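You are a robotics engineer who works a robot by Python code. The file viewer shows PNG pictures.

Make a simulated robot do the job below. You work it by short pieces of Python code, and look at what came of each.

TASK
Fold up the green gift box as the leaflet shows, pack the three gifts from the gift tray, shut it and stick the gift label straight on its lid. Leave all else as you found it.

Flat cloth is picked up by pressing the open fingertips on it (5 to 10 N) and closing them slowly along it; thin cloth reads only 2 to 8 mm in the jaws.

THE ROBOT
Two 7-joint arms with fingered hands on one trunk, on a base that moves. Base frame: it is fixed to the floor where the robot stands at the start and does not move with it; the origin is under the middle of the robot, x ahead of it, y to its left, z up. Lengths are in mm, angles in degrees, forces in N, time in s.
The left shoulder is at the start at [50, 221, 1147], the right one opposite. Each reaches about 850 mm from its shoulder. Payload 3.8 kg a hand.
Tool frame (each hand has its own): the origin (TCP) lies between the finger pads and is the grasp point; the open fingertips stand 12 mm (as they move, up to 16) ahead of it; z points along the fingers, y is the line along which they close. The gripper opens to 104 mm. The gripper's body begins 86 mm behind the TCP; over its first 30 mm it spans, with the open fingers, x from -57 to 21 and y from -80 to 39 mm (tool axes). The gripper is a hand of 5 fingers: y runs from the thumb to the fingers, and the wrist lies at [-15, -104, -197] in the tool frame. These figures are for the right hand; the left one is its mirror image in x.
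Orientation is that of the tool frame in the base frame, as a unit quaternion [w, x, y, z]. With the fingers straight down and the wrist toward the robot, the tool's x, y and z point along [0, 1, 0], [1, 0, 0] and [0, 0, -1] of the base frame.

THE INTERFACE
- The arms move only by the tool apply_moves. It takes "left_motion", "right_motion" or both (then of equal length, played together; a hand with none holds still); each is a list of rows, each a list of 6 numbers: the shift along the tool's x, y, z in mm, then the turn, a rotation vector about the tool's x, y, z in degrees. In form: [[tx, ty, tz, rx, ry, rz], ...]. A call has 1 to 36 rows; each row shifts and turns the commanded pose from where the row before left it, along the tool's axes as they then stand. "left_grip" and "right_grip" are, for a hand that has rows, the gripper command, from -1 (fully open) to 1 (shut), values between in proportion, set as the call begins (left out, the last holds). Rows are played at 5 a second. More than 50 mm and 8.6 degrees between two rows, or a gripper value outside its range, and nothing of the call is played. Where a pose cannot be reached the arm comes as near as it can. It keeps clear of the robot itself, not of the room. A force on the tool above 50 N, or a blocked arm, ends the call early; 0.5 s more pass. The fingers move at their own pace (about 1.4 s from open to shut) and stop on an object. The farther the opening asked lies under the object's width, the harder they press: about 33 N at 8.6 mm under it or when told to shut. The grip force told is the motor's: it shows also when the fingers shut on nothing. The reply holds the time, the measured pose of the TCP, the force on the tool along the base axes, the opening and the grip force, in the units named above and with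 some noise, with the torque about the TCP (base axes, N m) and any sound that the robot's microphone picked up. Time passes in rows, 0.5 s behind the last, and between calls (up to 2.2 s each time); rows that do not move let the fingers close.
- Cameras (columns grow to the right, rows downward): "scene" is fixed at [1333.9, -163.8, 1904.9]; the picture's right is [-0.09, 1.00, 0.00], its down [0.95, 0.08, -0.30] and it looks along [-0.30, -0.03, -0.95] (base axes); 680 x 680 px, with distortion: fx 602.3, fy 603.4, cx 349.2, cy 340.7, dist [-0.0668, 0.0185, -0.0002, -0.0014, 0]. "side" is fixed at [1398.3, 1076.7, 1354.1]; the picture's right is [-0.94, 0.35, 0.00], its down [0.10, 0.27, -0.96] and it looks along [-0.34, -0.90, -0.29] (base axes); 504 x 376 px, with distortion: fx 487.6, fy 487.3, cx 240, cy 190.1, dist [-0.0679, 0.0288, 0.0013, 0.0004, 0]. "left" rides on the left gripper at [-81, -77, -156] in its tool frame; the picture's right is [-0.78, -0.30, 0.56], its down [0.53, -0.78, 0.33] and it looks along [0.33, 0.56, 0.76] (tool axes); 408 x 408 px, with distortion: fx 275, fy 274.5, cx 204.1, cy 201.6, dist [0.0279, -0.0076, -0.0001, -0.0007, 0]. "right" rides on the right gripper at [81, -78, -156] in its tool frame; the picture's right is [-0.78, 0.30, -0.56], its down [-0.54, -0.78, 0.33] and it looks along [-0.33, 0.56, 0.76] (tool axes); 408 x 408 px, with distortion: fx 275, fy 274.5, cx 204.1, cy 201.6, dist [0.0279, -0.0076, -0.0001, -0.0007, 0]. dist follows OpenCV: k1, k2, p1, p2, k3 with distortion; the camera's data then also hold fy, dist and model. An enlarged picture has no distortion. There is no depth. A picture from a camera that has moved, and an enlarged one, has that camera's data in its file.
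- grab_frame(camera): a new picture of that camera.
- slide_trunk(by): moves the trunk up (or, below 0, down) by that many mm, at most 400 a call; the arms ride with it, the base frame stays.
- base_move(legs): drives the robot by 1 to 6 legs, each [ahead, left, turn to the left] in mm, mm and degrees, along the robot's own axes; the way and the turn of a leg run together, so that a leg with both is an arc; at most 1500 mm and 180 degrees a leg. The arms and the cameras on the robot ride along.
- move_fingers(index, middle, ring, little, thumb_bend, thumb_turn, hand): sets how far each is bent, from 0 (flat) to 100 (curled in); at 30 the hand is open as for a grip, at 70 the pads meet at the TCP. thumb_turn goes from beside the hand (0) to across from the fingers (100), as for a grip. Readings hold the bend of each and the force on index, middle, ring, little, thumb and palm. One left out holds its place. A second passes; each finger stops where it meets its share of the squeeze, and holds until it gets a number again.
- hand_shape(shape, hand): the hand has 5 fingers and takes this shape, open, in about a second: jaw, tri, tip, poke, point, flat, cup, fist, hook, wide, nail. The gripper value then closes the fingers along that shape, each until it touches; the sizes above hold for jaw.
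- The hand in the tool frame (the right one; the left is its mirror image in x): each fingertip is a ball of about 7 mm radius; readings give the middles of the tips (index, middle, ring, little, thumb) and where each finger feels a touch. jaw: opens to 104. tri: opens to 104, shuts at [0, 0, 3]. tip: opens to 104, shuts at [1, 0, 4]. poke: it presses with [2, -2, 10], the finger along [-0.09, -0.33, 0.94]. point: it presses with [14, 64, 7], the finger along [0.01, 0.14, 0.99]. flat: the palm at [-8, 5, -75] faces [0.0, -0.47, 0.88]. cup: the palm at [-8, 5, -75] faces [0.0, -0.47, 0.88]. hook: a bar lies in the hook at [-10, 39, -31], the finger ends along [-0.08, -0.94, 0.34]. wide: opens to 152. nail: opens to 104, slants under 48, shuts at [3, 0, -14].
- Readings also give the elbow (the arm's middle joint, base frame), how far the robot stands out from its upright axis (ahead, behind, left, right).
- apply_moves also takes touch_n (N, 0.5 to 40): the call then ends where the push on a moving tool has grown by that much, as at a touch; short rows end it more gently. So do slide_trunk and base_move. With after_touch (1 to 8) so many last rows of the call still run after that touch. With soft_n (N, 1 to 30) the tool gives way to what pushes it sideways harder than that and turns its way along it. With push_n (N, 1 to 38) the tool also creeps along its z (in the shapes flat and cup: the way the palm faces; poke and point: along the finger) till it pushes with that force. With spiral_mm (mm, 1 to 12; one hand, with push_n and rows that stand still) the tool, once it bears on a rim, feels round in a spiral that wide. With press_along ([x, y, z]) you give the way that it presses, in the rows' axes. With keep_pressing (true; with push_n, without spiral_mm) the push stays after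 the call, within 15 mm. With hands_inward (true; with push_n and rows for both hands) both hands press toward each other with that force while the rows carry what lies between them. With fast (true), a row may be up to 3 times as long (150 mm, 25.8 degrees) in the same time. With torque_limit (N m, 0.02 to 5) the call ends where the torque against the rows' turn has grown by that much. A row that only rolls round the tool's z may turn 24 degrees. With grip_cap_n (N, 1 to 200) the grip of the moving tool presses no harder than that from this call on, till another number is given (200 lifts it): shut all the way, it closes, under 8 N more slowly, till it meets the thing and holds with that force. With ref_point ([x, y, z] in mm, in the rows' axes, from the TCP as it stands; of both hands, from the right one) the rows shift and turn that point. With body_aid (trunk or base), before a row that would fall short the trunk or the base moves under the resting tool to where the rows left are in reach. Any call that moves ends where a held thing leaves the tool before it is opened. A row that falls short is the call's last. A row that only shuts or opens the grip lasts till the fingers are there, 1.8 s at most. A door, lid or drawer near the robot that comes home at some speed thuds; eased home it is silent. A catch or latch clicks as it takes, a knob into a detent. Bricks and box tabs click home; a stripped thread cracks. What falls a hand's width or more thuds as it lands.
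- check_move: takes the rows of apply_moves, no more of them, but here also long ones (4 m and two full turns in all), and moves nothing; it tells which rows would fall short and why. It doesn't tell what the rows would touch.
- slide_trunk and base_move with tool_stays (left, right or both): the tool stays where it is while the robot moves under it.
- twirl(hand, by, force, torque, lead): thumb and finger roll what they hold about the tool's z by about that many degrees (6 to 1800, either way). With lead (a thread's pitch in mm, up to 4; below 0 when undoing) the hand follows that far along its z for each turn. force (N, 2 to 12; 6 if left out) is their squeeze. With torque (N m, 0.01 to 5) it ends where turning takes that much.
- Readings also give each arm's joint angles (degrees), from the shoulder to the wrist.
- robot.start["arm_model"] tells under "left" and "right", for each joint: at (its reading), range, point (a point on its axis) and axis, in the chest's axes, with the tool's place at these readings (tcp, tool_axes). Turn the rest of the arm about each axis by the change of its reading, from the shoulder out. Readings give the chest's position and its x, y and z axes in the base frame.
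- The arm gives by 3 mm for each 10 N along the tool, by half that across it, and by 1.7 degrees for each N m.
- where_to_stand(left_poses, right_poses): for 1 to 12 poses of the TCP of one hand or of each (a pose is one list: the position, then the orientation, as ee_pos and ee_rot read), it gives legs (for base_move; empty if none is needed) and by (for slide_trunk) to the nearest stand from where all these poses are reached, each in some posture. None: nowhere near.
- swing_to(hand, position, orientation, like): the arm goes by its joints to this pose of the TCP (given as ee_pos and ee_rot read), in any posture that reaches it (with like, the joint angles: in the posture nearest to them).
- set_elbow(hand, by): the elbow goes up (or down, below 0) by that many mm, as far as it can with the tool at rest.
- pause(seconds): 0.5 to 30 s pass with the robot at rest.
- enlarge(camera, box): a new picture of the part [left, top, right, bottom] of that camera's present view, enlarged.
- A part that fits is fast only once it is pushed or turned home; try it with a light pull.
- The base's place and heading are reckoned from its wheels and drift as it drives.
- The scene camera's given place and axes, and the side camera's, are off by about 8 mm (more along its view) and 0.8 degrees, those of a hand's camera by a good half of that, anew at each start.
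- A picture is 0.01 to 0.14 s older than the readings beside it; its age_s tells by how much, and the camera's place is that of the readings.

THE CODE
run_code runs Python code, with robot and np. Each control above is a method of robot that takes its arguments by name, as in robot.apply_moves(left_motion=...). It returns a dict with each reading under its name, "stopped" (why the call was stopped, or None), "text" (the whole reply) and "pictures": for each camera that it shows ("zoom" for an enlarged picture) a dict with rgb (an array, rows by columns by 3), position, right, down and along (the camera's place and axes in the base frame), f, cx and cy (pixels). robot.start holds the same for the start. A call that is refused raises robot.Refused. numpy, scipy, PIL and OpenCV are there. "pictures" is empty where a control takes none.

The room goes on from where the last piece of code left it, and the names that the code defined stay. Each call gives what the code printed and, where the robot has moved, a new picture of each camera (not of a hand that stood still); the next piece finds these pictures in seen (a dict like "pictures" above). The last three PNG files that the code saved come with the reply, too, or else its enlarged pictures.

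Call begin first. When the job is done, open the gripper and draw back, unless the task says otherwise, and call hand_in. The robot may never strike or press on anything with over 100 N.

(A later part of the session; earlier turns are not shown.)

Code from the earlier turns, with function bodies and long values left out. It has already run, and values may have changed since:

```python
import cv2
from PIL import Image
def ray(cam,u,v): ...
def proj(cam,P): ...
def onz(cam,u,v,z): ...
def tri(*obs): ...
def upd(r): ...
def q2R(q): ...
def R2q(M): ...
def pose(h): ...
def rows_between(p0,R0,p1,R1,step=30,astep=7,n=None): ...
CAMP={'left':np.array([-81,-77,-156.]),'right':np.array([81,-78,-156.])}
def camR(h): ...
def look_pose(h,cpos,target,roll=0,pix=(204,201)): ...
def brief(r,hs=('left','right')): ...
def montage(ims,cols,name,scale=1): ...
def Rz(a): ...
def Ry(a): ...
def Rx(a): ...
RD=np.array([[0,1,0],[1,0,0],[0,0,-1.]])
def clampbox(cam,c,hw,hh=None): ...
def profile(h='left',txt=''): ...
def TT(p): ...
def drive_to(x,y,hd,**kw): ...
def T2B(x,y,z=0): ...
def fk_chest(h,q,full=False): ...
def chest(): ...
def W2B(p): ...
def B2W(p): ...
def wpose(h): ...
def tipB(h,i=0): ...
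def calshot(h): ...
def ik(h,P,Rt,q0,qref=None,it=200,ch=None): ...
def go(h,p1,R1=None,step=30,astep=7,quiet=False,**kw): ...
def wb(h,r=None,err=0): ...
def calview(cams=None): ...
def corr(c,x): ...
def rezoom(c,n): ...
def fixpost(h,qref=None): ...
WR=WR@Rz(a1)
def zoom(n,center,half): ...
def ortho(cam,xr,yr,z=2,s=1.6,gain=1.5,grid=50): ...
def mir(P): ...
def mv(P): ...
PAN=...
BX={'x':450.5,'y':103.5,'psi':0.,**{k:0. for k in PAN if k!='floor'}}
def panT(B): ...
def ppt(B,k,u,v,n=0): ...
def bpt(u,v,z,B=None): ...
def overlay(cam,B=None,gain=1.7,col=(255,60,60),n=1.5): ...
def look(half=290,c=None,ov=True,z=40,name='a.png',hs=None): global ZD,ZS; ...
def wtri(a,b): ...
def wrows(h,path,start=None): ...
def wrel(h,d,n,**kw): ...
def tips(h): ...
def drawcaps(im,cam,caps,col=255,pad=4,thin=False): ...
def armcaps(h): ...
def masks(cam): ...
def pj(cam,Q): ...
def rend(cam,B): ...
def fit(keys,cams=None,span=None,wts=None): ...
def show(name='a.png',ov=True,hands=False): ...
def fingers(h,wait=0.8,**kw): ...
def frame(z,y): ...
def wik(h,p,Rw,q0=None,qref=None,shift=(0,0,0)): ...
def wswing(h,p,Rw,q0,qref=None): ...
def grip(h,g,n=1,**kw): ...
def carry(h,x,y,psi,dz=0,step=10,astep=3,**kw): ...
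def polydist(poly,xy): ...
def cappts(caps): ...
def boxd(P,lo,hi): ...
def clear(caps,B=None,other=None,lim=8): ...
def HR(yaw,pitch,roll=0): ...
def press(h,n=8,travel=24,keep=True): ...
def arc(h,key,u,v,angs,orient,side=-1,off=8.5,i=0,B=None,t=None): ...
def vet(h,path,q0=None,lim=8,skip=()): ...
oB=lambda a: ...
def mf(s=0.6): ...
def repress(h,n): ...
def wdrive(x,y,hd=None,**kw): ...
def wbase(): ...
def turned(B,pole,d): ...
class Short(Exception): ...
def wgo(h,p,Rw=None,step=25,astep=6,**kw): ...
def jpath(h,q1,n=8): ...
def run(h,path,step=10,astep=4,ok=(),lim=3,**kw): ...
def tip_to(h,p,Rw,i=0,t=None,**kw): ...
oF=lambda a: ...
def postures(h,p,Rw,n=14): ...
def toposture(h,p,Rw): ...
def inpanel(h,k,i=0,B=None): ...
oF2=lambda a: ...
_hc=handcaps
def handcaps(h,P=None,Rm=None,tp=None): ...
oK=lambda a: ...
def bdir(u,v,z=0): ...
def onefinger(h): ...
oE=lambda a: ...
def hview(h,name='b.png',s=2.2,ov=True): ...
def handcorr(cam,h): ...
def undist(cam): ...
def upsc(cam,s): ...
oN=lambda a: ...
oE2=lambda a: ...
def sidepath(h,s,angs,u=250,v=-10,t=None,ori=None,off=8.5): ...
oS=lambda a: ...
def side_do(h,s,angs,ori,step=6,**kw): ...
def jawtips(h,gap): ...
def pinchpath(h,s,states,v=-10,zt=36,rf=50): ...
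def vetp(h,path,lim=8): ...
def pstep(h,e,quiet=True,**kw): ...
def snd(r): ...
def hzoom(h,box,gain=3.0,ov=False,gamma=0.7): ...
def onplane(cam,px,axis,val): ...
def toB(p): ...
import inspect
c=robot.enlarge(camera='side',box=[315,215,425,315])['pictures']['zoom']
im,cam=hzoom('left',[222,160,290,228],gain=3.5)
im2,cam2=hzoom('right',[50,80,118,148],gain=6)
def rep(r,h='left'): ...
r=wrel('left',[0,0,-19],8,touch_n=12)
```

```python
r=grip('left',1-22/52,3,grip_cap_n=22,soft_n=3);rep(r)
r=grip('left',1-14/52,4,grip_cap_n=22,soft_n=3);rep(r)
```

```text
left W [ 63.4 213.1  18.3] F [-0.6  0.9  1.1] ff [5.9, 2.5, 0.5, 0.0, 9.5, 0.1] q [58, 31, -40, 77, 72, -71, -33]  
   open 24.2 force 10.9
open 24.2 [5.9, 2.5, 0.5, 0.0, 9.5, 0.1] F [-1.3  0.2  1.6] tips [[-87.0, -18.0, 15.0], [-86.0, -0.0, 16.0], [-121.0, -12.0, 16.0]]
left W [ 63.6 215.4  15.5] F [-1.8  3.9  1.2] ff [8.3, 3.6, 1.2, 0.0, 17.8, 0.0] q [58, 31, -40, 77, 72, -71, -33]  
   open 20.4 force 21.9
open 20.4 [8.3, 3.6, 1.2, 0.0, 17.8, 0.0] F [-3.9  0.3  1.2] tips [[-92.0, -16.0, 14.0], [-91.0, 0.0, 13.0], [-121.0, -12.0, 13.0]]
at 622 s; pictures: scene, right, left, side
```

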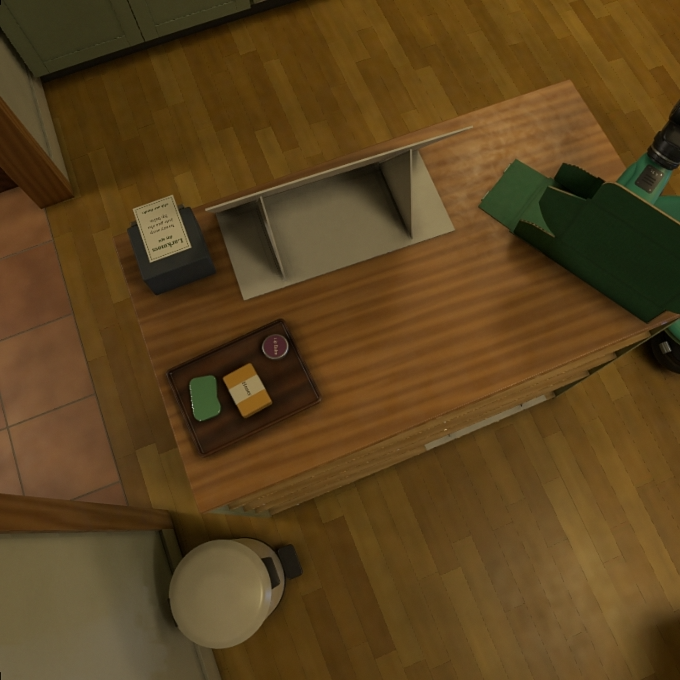

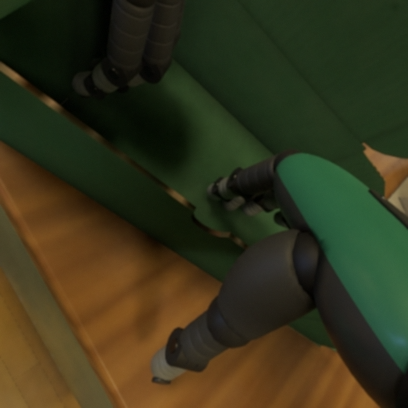

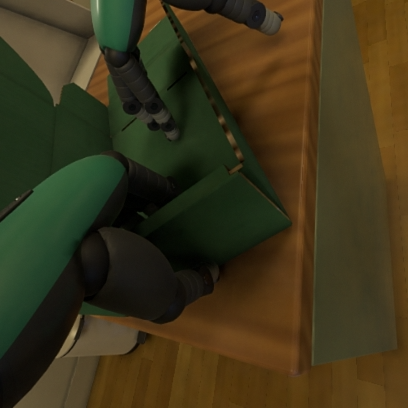

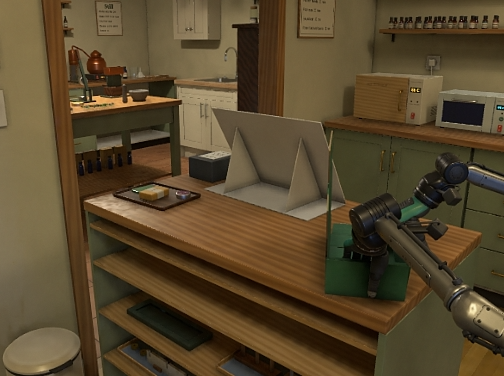

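```python
r=grip('left',1-8/52,5,grip_cap_n=33,soft_n=4);rep(r)
im,cam=hzoom('left',[215,140,283,208],gain=3.5)
Image.fromarray(cv2.resize(im,None,fx=2,fy=2,interpolation=cv2.INTER_CUBIC)).save('a.png')
im2,cam2=hzoom('right',[30,55,118,143],gain=7)
Image.fromarray(cv2.resize(im2,None,fx=2,fy=2,interpolation=cv2.INTER_CUBIC)).save('b.png')
```

```text
left W [ 63.7 215.   15.2] F [-1.6  3.1 -0.1] ff [8.7, 3.1, 1.2, 0.8, 16.9, 0.0] q [58, 31, -40, 77, 72, -71, -33]  
   open 13.2 force 20.4
open 13.2 [8.7, 3.1, 1.2, 0.8, 16.9, 0.0] F [-4.3  1.   0.1] tips [[-97.0, -17.0, 13.0], [-95.0, -0.0, 14.0], [-115.0, -11.0, 15.0]]
at 624 s; pictures: scene, right, left, side, a.png, b.png
```

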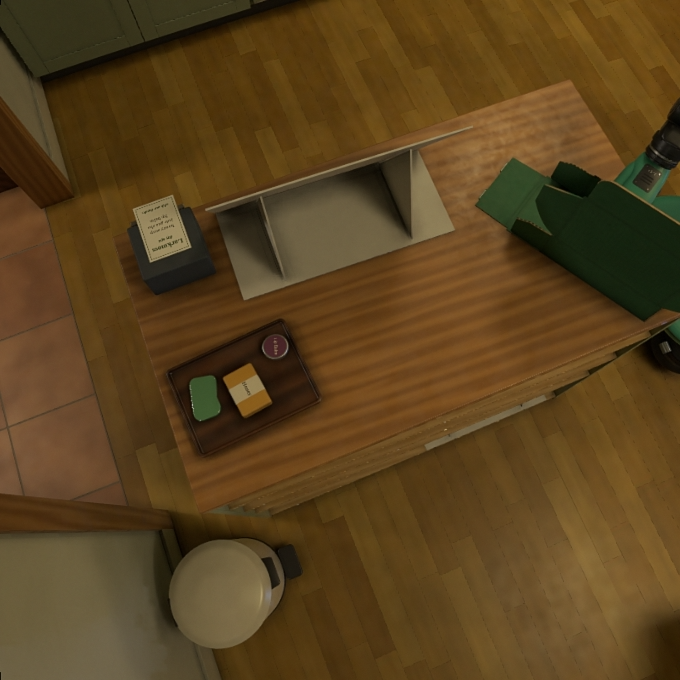

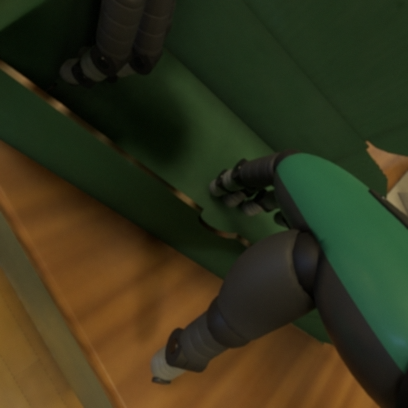

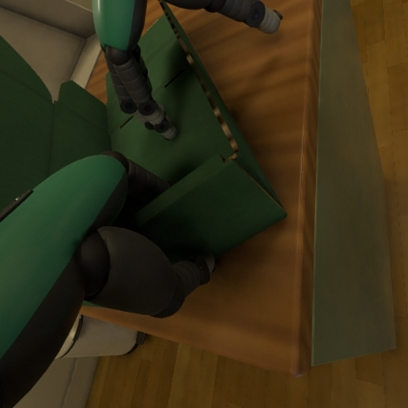

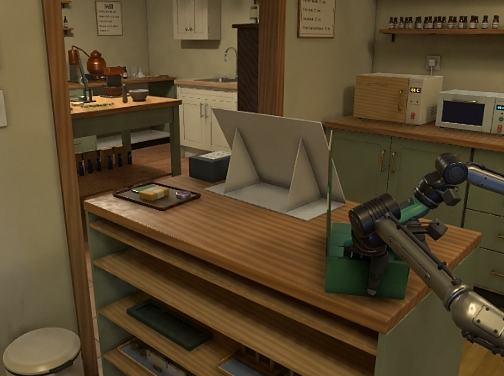

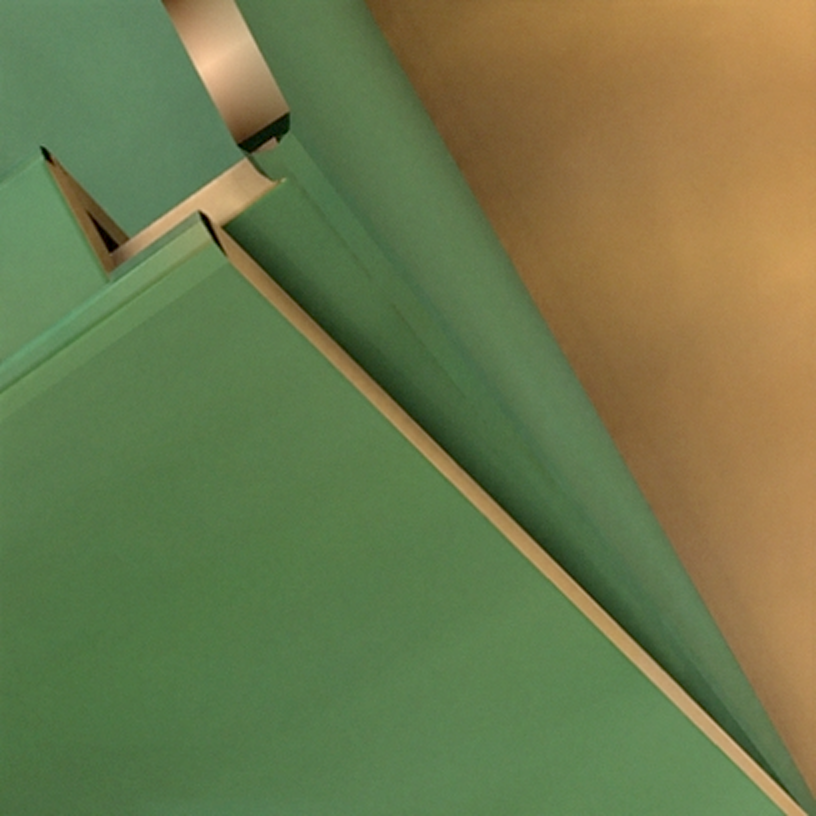

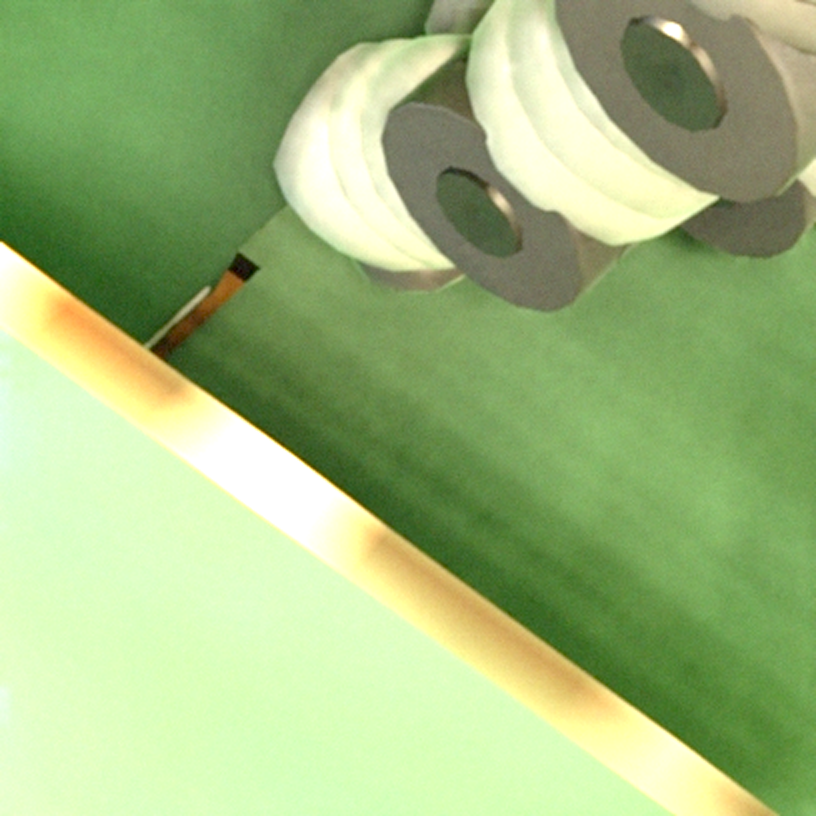

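```python
print([l for l in r['text'].split('\n') if not l.startswith(('left_','right_'))])
r=grip('left',1-4/52,4,grip_cap_n=28,soft_n=3);rep(r)
print([l for l in r['text'].split('\n') if not l.startswith(('left_','right_'))])
r=grip('left',1-26/52,4);rep(r)
im2,cam2=hzoom('right',[30,55,118,143],gain=7)
Image.fromarray(cv2.resize(im2,None,fx=2,fy=2,interpolation=cv2.INTER_CUBIC)).save('b.png')
```

```text
['time: 623.5', "left joints allow a turn about the tool's z of: [50.0, -130.0]", 'trunk travel left (down, up): [-244.0, 213.0]', 'robot x, y, heading: [482.4, 888.5, -63.7]', 'stands out: [711.0, 350.0, 435.0, 359.0]', 'chest position: [485.5, 884.9, 1170.7]', 'chest axes: [[0.4388, -0.8908, -0.1182], [0.8971, 0.4419, -0.0001], [0.0523, -0.106, 0.993]]']
left W [ 63.9 214.8  15.6] F [-0.6  3.4 -0.6] ff [11.8, 5.0, 2.2, 1.5, 23.8, 0.1] q [58, 31, -40, 77, 72, -71, -33]  
   open 11.2 force 27.7
open 11.2 [11.8, 5.0, 2.2, 1.5, 23.8, 0.1] F [-1.8  1.1 -0.3] tips [[-96.0, -15.0, 13.0], [-95.0, 0.0, 13.0], [-114.0, -12.0, 15.0]]
['time: 624.8', "left joints allow a turn about the tool's z of: [50.0, -130.0]", 'trunk travel left (down, up): [-244.0, 213.0]', 'robot x, y, heading: [482.4, 888.5, -63.7]', 'stands out: [710.0, 350.0, 435.0, 359.0]', 'chest position: [485.4, 884.6, 1170.7]', 'chest axes: [[0.4388, -0.8907, -0.1185], [0.8971, 0.4419, 0.0001], [0.0523, -0.1064, 0.993]]']
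left W [ 63.1 215.6  17.2] F [0.2 0.1 0.2] ff [0.1, 0.0, 0.0, 0.0, 0.0, 0.1] q [58, 32, -40, 78, 72, -71, -32]  
   !! heard: click, click, click, click
   open 26.9 force 0.1
open 26.9 [0.1, 0.0, 0.0, 0.0, 0.0, 0.1] F [-0.3  0.2  0. ] tips [[-90.0, -16.0, 14.0], [-89.0, -0.0, 14.0], [-130.0, -11.0, 13.0]]
   !! heard: click, click, click, click
at 628 s; pictures: scene, left, side, b.png
```

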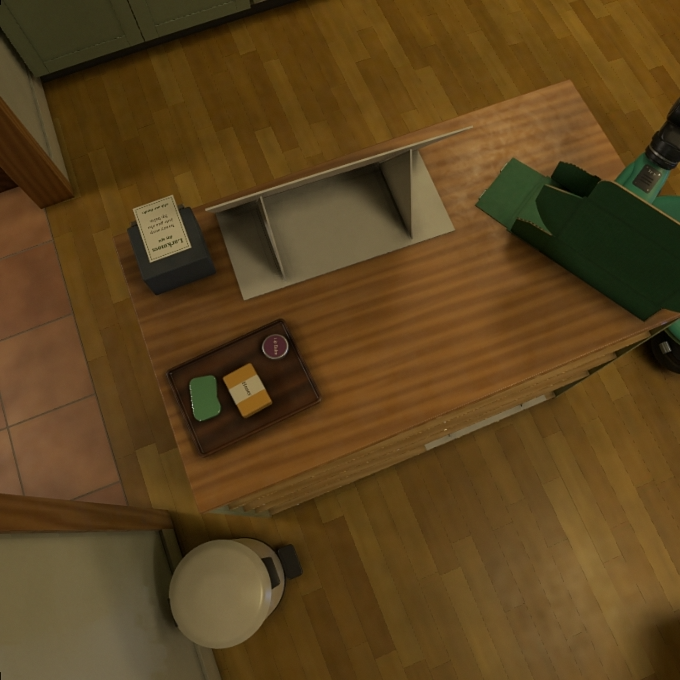

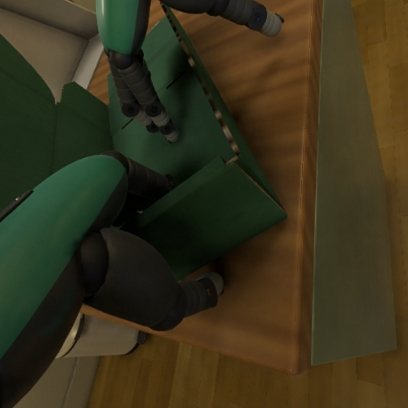

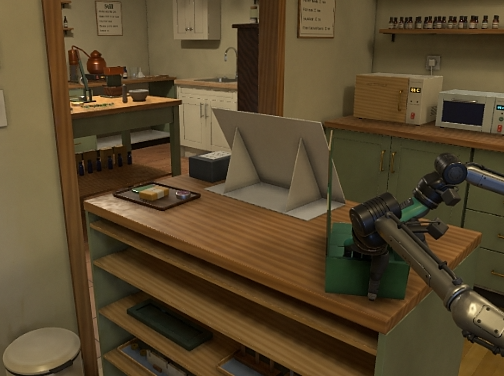

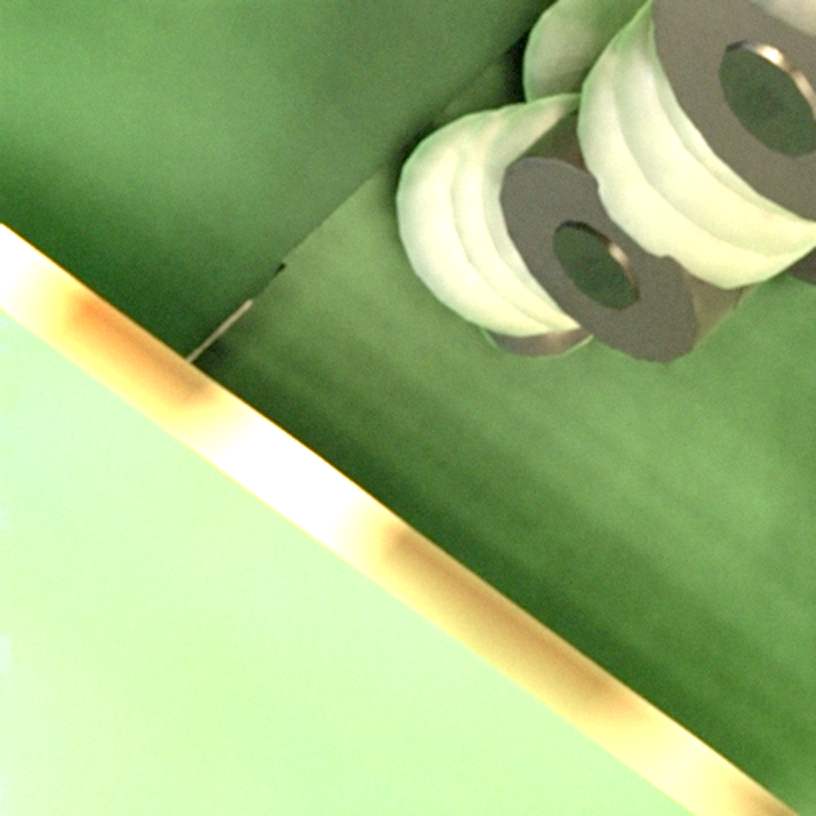

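```python
r=grip('left',1-40/52,2);rep(r)
r=wrel('left',[0,0,120],10,touch_n=6);rep(r)
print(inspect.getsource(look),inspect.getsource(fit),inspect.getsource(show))
im2,cam2=hzoom('right',[30,20,150,140],gain=6)
Image.fromarray(cv2.resize(im2,None,fx=2,fy=2,interpolation=cv2.INTER_CUBIC)).save('b.png')
```

```text
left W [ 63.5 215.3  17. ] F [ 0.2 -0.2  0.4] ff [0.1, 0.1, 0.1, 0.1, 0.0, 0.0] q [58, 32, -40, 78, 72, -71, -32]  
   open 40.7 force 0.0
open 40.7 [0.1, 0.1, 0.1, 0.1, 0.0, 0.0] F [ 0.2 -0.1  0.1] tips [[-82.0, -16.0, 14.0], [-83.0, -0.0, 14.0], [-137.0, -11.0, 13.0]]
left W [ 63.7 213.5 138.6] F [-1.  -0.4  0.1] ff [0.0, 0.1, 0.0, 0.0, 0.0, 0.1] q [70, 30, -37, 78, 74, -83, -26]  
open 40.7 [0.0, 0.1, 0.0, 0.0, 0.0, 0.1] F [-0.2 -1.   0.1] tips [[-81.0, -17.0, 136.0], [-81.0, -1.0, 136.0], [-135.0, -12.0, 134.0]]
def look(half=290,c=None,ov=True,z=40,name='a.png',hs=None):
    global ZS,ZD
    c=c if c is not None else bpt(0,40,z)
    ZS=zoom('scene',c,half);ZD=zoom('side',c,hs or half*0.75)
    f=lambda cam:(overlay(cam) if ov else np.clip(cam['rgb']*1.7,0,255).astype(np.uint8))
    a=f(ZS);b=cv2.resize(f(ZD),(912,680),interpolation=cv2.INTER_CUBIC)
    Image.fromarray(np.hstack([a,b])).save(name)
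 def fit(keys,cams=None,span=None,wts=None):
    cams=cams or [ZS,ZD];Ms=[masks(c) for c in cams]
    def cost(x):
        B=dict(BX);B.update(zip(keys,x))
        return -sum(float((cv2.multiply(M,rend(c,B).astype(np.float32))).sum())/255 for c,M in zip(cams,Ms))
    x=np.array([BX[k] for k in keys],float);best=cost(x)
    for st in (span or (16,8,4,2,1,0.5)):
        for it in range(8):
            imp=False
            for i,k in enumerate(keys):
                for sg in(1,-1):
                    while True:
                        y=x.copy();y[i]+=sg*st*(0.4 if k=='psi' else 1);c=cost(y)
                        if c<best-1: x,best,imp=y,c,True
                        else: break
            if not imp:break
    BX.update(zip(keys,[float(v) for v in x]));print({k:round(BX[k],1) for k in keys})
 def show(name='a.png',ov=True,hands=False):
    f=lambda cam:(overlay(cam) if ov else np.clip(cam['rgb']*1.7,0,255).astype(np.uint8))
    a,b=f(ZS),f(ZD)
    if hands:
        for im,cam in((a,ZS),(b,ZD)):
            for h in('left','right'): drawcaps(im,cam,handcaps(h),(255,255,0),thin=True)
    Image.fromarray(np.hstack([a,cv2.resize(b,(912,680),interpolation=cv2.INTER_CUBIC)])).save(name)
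at 635 s; pictures: scene, left, side, b.png
```

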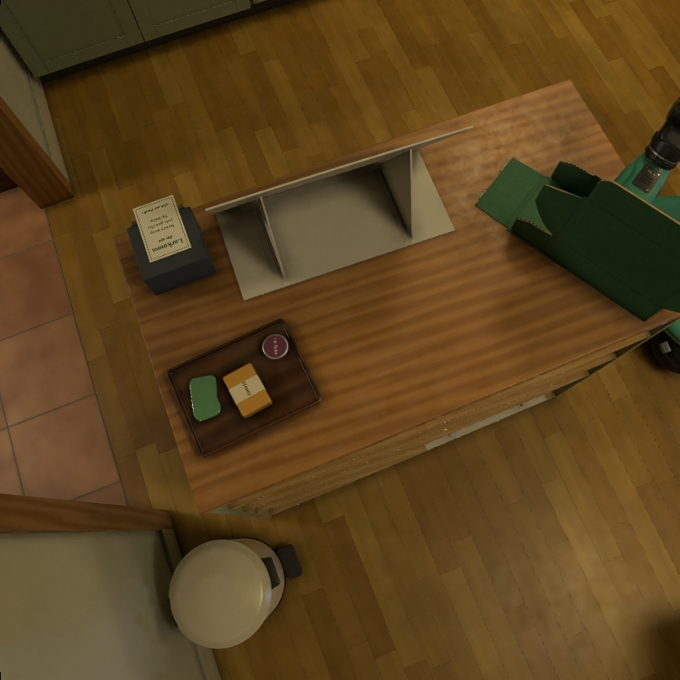

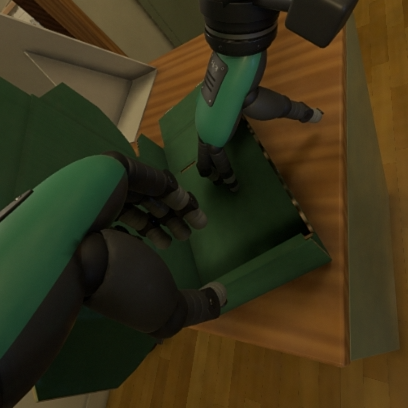

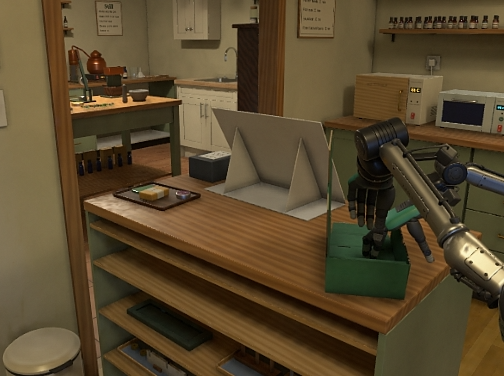

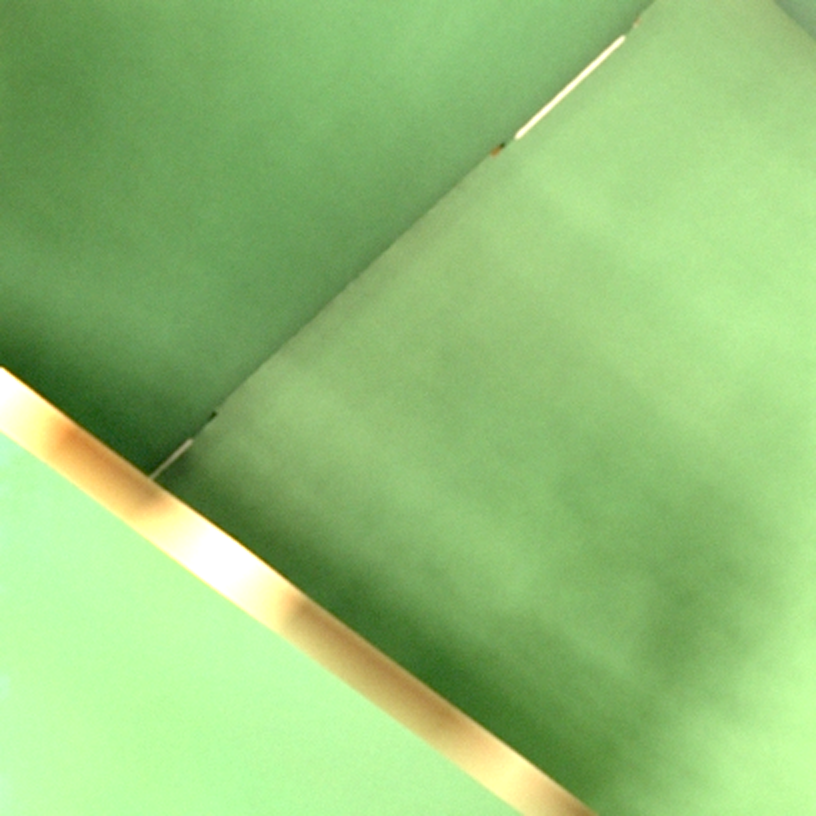

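```python
BX.update(sl=89.5,tl=92,il=87)
r=wrel('right',[0,0,30],5)
look();fit(['x','y','psi']);show(hands=True)
im2,cam2=hzoom('right',[70,10,138,78],gain=5)
Image.fromarray(cv2.resize(im2,None,fx=2,fy=2,interpolation=cv2.INTER_CUBIC)).save('b.png')
p,Rm=wpose('right');print(toB(p),toB(p+Rm@CAMP['right']))
```

```text
right W [79.2 60.2 39.3] F [-0.8  0.9  0.2] ff [0.1, 0.0, 0.1, 0.0, 0.0, 0.1] q [66, 10, -45, 70, 41, -80, 4]  
{'x': 131.4, 'y': 119.8, 'psi': -59.8}
[ 25.3 -75.1  39.3] [ -58.8 -135.5  201.3]
at 636 s; pictures: scene, right, side, a.png, b.png
```

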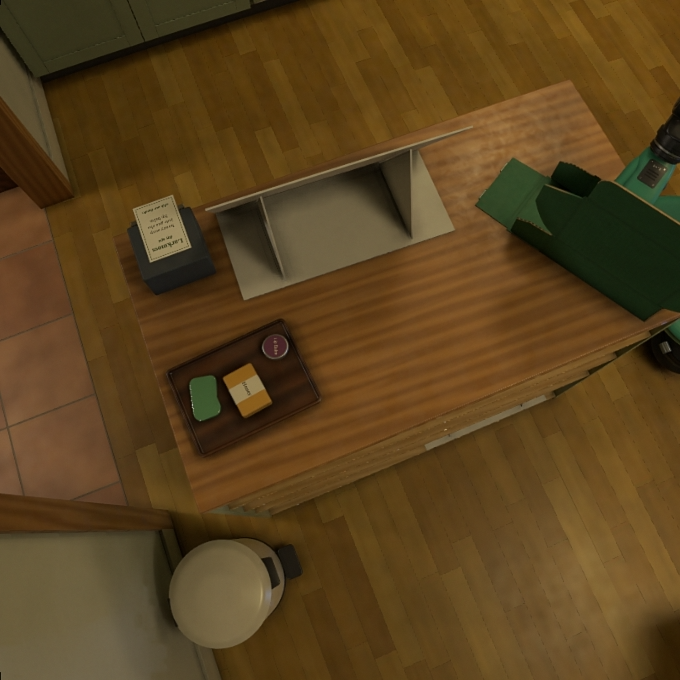

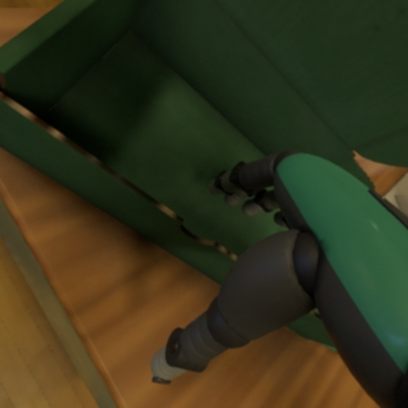

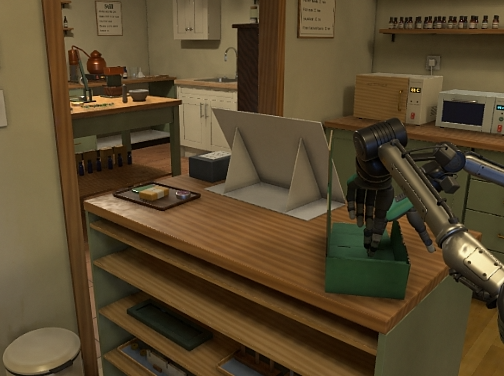

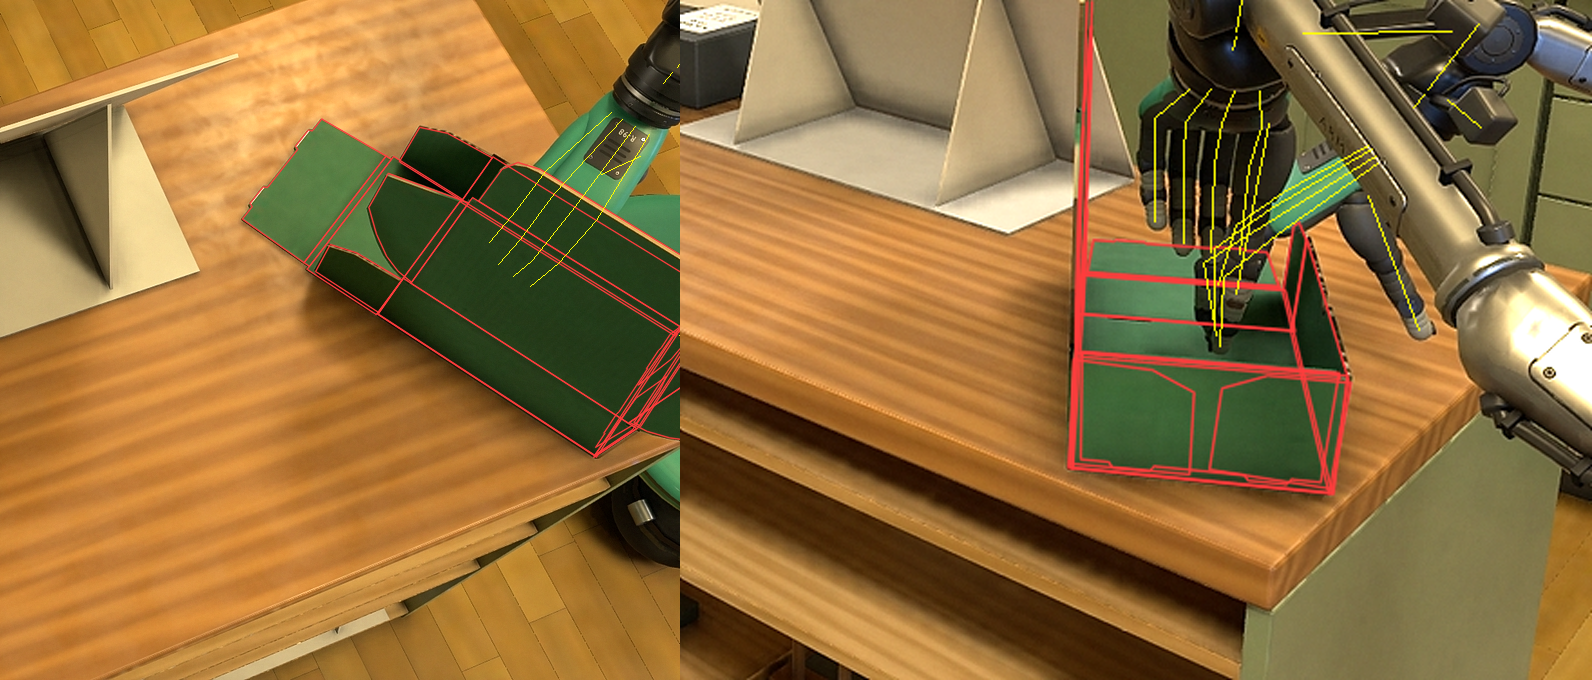

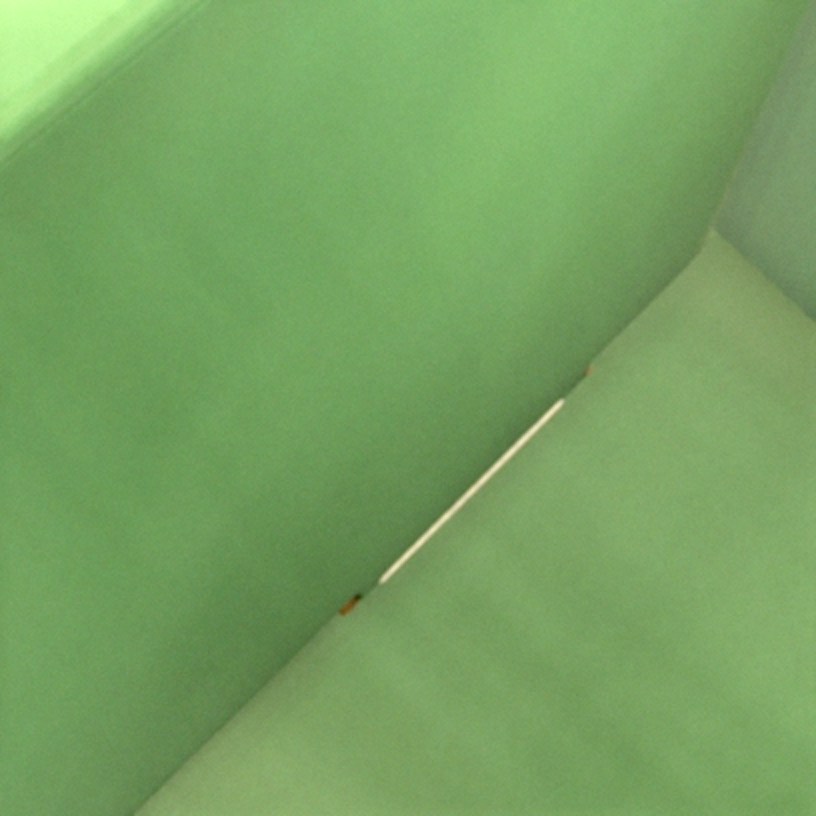

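```python
import linecache
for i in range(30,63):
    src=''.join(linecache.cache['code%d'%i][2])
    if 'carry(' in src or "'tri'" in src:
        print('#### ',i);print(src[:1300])
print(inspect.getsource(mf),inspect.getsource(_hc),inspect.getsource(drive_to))
print({k:(v[0],np.array(v[1]).tolist(),v[2],v[3]) for k,v in PAN.items() if k in('front','back','lid','wr','tuck','efr','ebr','sr','tr','ir')})
```

```text
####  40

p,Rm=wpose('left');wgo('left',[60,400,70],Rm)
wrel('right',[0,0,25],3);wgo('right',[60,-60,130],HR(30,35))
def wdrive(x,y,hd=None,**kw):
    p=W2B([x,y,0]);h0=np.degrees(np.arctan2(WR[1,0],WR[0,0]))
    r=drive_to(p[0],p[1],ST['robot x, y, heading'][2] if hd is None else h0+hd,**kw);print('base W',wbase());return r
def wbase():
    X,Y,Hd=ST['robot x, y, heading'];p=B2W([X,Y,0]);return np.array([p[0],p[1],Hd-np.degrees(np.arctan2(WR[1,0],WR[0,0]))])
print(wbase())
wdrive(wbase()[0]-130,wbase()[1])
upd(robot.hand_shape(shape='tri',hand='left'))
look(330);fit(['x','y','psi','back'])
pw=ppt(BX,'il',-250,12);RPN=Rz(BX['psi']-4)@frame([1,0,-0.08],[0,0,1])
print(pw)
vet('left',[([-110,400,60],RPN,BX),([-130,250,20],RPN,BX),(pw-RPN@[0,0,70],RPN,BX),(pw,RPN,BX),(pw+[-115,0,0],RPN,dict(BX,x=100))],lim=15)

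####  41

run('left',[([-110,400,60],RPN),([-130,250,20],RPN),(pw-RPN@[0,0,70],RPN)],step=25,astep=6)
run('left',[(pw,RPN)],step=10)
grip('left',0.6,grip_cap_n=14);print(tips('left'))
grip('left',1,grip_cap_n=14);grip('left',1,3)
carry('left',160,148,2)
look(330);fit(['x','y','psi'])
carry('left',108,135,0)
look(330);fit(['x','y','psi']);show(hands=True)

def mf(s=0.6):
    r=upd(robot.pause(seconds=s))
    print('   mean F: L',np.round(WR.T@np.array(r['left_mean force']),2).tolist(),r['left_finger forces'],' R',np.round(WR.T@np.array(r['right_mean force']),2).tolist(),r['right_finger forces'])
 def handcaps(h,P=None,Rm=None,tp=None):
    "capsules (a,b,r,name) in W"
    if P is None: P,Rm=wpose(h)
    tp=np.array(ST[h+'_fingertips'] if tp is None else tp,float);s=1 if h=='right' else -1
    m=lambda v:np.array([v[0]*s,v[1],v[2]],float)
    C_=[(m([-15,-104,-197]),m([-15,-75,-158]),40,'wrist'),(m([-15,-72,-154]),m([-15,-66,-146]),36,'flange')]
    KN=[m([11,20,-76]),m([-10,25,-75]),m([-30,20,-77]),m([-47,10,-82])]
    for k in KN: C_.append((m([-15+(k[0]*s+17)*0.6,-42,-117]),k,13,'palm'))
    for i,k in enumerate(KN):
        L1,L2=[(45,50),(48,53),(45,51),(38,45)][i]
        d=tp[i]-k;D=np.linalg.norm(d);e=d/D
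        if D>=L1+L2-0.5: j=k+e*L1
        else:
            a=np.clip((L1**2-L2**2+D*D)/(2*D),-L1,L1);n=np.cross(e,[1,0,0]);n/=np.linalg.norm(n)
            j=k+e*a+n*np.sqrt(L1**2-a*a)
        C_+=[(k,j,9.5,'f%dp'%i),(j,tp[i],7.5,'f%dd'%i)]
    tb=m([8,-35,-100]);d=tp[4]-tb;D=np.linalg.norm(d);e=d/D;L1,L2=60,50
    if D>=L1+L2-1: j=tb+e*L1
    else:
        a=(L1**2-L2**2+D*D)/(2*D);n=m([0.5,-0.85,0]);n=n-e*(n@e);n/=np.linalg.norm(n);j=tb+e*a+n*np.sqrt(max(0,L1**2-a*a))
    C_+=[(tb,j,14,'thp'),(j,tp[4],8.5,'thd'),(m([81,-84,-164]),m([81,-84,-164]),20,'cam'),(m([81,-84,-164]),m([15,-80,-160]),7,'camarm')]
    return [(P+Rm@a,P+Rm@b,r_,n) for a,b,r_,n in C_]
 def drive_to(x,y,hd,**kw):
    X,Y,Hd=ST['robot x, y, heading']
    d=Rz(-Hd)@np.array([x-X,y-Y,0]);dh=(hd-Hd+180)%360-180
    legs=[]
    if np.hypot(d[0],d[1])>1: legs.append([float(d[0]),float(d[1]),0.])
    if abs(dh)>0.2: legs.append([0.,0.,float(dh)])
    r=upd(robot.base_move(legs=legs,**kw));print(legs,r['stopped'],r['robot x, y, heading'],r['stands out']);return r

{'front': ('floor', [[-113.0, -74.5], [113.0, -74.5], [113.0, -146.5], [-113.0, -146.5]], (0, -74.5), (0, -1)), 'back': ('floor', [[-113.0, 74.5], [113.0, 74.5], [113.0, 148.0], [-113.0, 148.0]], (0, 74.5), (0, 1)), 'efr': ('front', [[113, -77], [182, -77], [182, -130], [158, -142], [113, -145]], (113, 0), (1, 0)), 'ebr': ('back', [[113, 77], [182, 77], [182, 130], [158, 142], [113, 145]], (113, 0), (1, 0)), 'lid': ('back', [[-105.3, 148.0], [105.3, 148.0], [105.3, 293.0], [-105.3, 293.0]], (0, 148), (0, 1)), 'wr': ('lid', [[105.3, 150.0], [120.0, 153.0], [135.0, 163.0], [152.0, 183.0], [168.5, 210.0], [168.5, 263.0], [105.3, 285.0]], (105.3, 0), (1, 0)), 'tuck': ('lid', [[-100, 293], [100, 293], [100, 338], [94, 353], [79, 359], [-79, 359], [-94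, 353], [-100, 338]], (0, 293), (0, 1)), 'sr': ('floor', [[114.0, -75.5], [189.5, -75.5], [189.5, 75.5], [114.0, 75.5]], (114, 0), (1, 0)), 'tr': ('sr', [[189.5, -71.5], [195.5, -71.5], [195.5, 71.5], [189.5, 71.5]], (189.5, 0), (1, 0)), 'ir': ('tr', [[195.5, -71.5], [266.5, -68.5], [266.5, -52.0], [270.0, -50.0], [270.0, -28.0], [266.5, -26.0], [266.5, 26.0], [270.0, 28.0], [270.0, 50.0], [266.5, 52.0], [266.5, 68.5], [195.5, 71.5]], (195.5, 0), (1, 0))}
at 636 s; pictures: none, as the robot has not moved
```

```python
p,Rm=wpose('left');wgo('left',[-50,350,170],HR(-20,35))
wrel('right',[0,0,70],5)
upd(robot.hand_shape(shape='jaw',hand='right'))
grip('right',1-40/52,grip_cap_n=18)
RG=Rz(BX['psi']+90)@RD;pg=bpt(-45,-77.5,52)
print(RG)
run('right',[(pg+[0,0,60],RG)],step=15)
run('right',[(pg,RG)],step=10)
HR_=hview('right','b.png',s=1.9)
```

```text
left W [-52.1 349.5 170.5] F [-0.1  0.   0.5] ff [0.1, 0.1, 0.0, 0.0, 0.1, 0.0] q [50, 64, -22, 119, 70, -85, 20]  
right W [ 80.2  60.7 107.8] F [-1.1 -0.2 -0.5] ff [0.0, 0.0, 0.0, 0.0, 0.0, 0.0] q [73, 10, -44, 70, 45, -87, 6]  
right W [ 80.1  60.8 107.4] F [-0.2 -0.4  0.8] ff [0.0, 0.1, 0.1, 0.1, 0.0, 0.0] q [73, 10, -44, 70, 45, -86, 6]  
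   open 39.0 force 0.1
[[-0.5  0.9  0. ]
 [ 0.9  0.5  0. ]
 [ 0.   0.  -1. ]]
right W [ 41.4 118.4 112.9] F [0.2 0.2 0.7] ff [0.0, 0.0, 0.0, 0.0, 0.0, 0.0] q [67, 9, -45, 85, 39, -86, 17]  
right W [ 42.1 119.2  52.2] F [-0.  -0.2 -1.1] ff [0.0, 0.1, 0.0, 0.0, 0.1, 0.0] q [61, 10, -47, 84, 37, -79, 16]
at 647 s; pictures: scene, right, left, side, b.png
```

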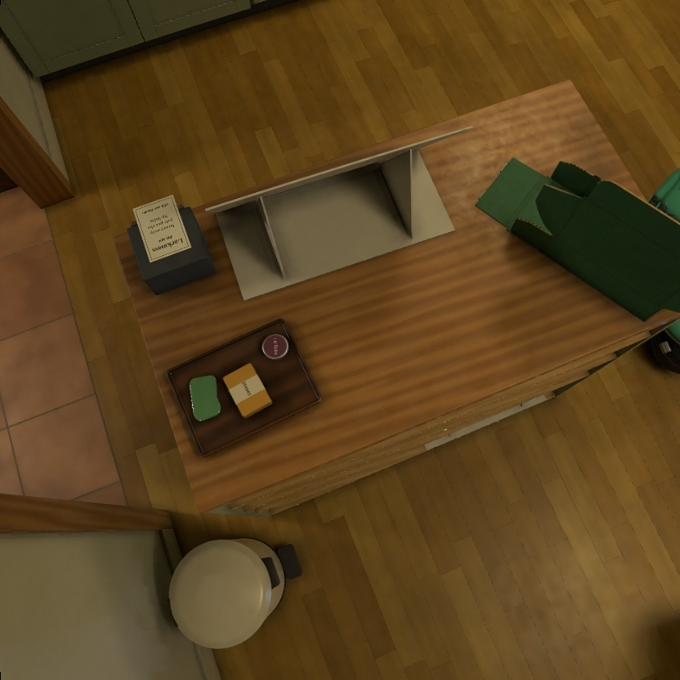

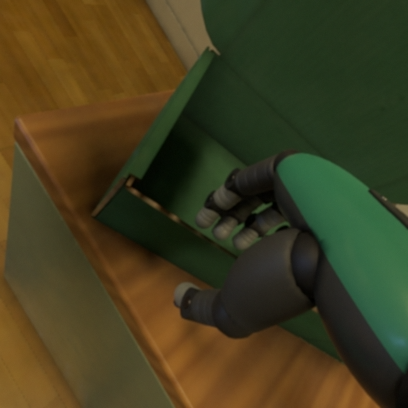

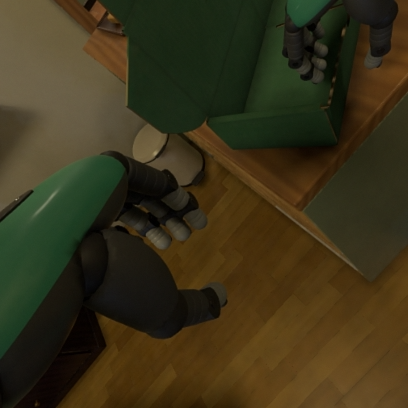

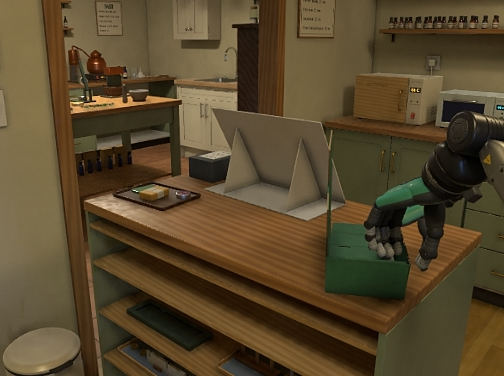

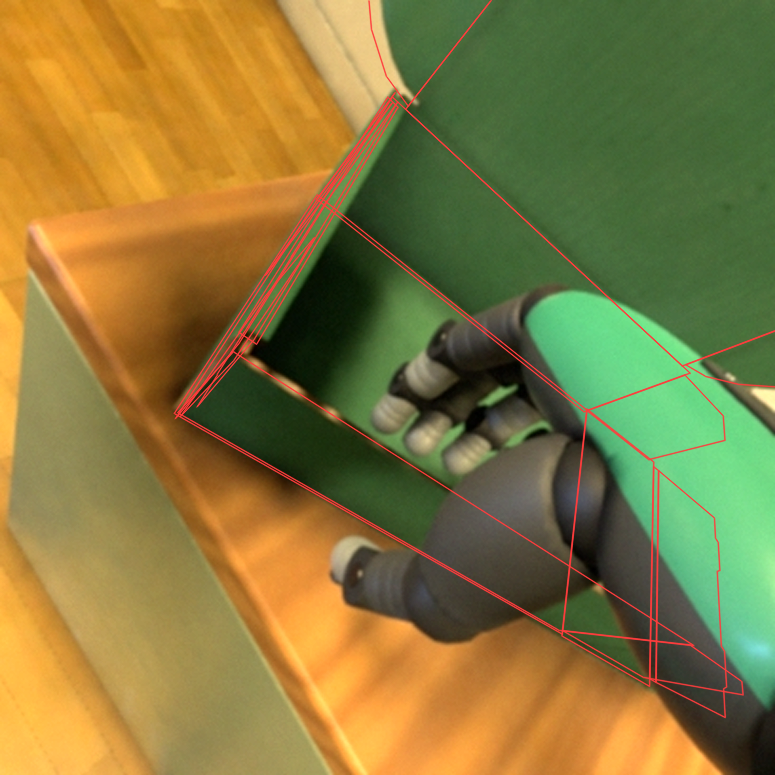

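```python
grip('right',0.7,grip_cap_n=18);grip('right',1,grip_cap_n=18);r=grip('right',1,2)
carry('right',131,0,-90,ok='*')
look(300);fit(['x','y','psi']);show(hands=True)
```

```text
right W [ 42.1 119.4  52.4] F [ 0.7  0.1 -0.3] ff [0.0, 0.0, 0.1, 0.1, 0.0, 0.0] q [61, 10, -47, 84, 37, -79, 16]  
   open 13.6 force 0.1
right W [ 42.1 119.4  52.4] F [ 0.5  0.7 -0.4] ff [9.4, 3.9, 2.0, 0.1, 15.0, 0.0] q [61, 10, -47, 84, 37, -79, 16]  
   open 0.0 force 18.5
right W [ 42.2 119.4  52.3] F [ 0.2 -0.2  0.1] ff [10.0, 3.8, 1.9, 0.0, 15.6, 0.0] q [61, 10, -47, 84, 37, -79, 16]  
   open 0.0 force 18.1
right W [53.6 44.6 53. ] F [ 0.  -0.6 -0.9] ff [9.6, 3.6, 2.0, 0.1, 15.4, 0.0] q [58, 14, -45, 90, 21, -89, 42]  
{'x': 128.5, 'y': -5.5, 'psi': -94.8}
at 653 s; pictures: scene, right, side, a.png
```

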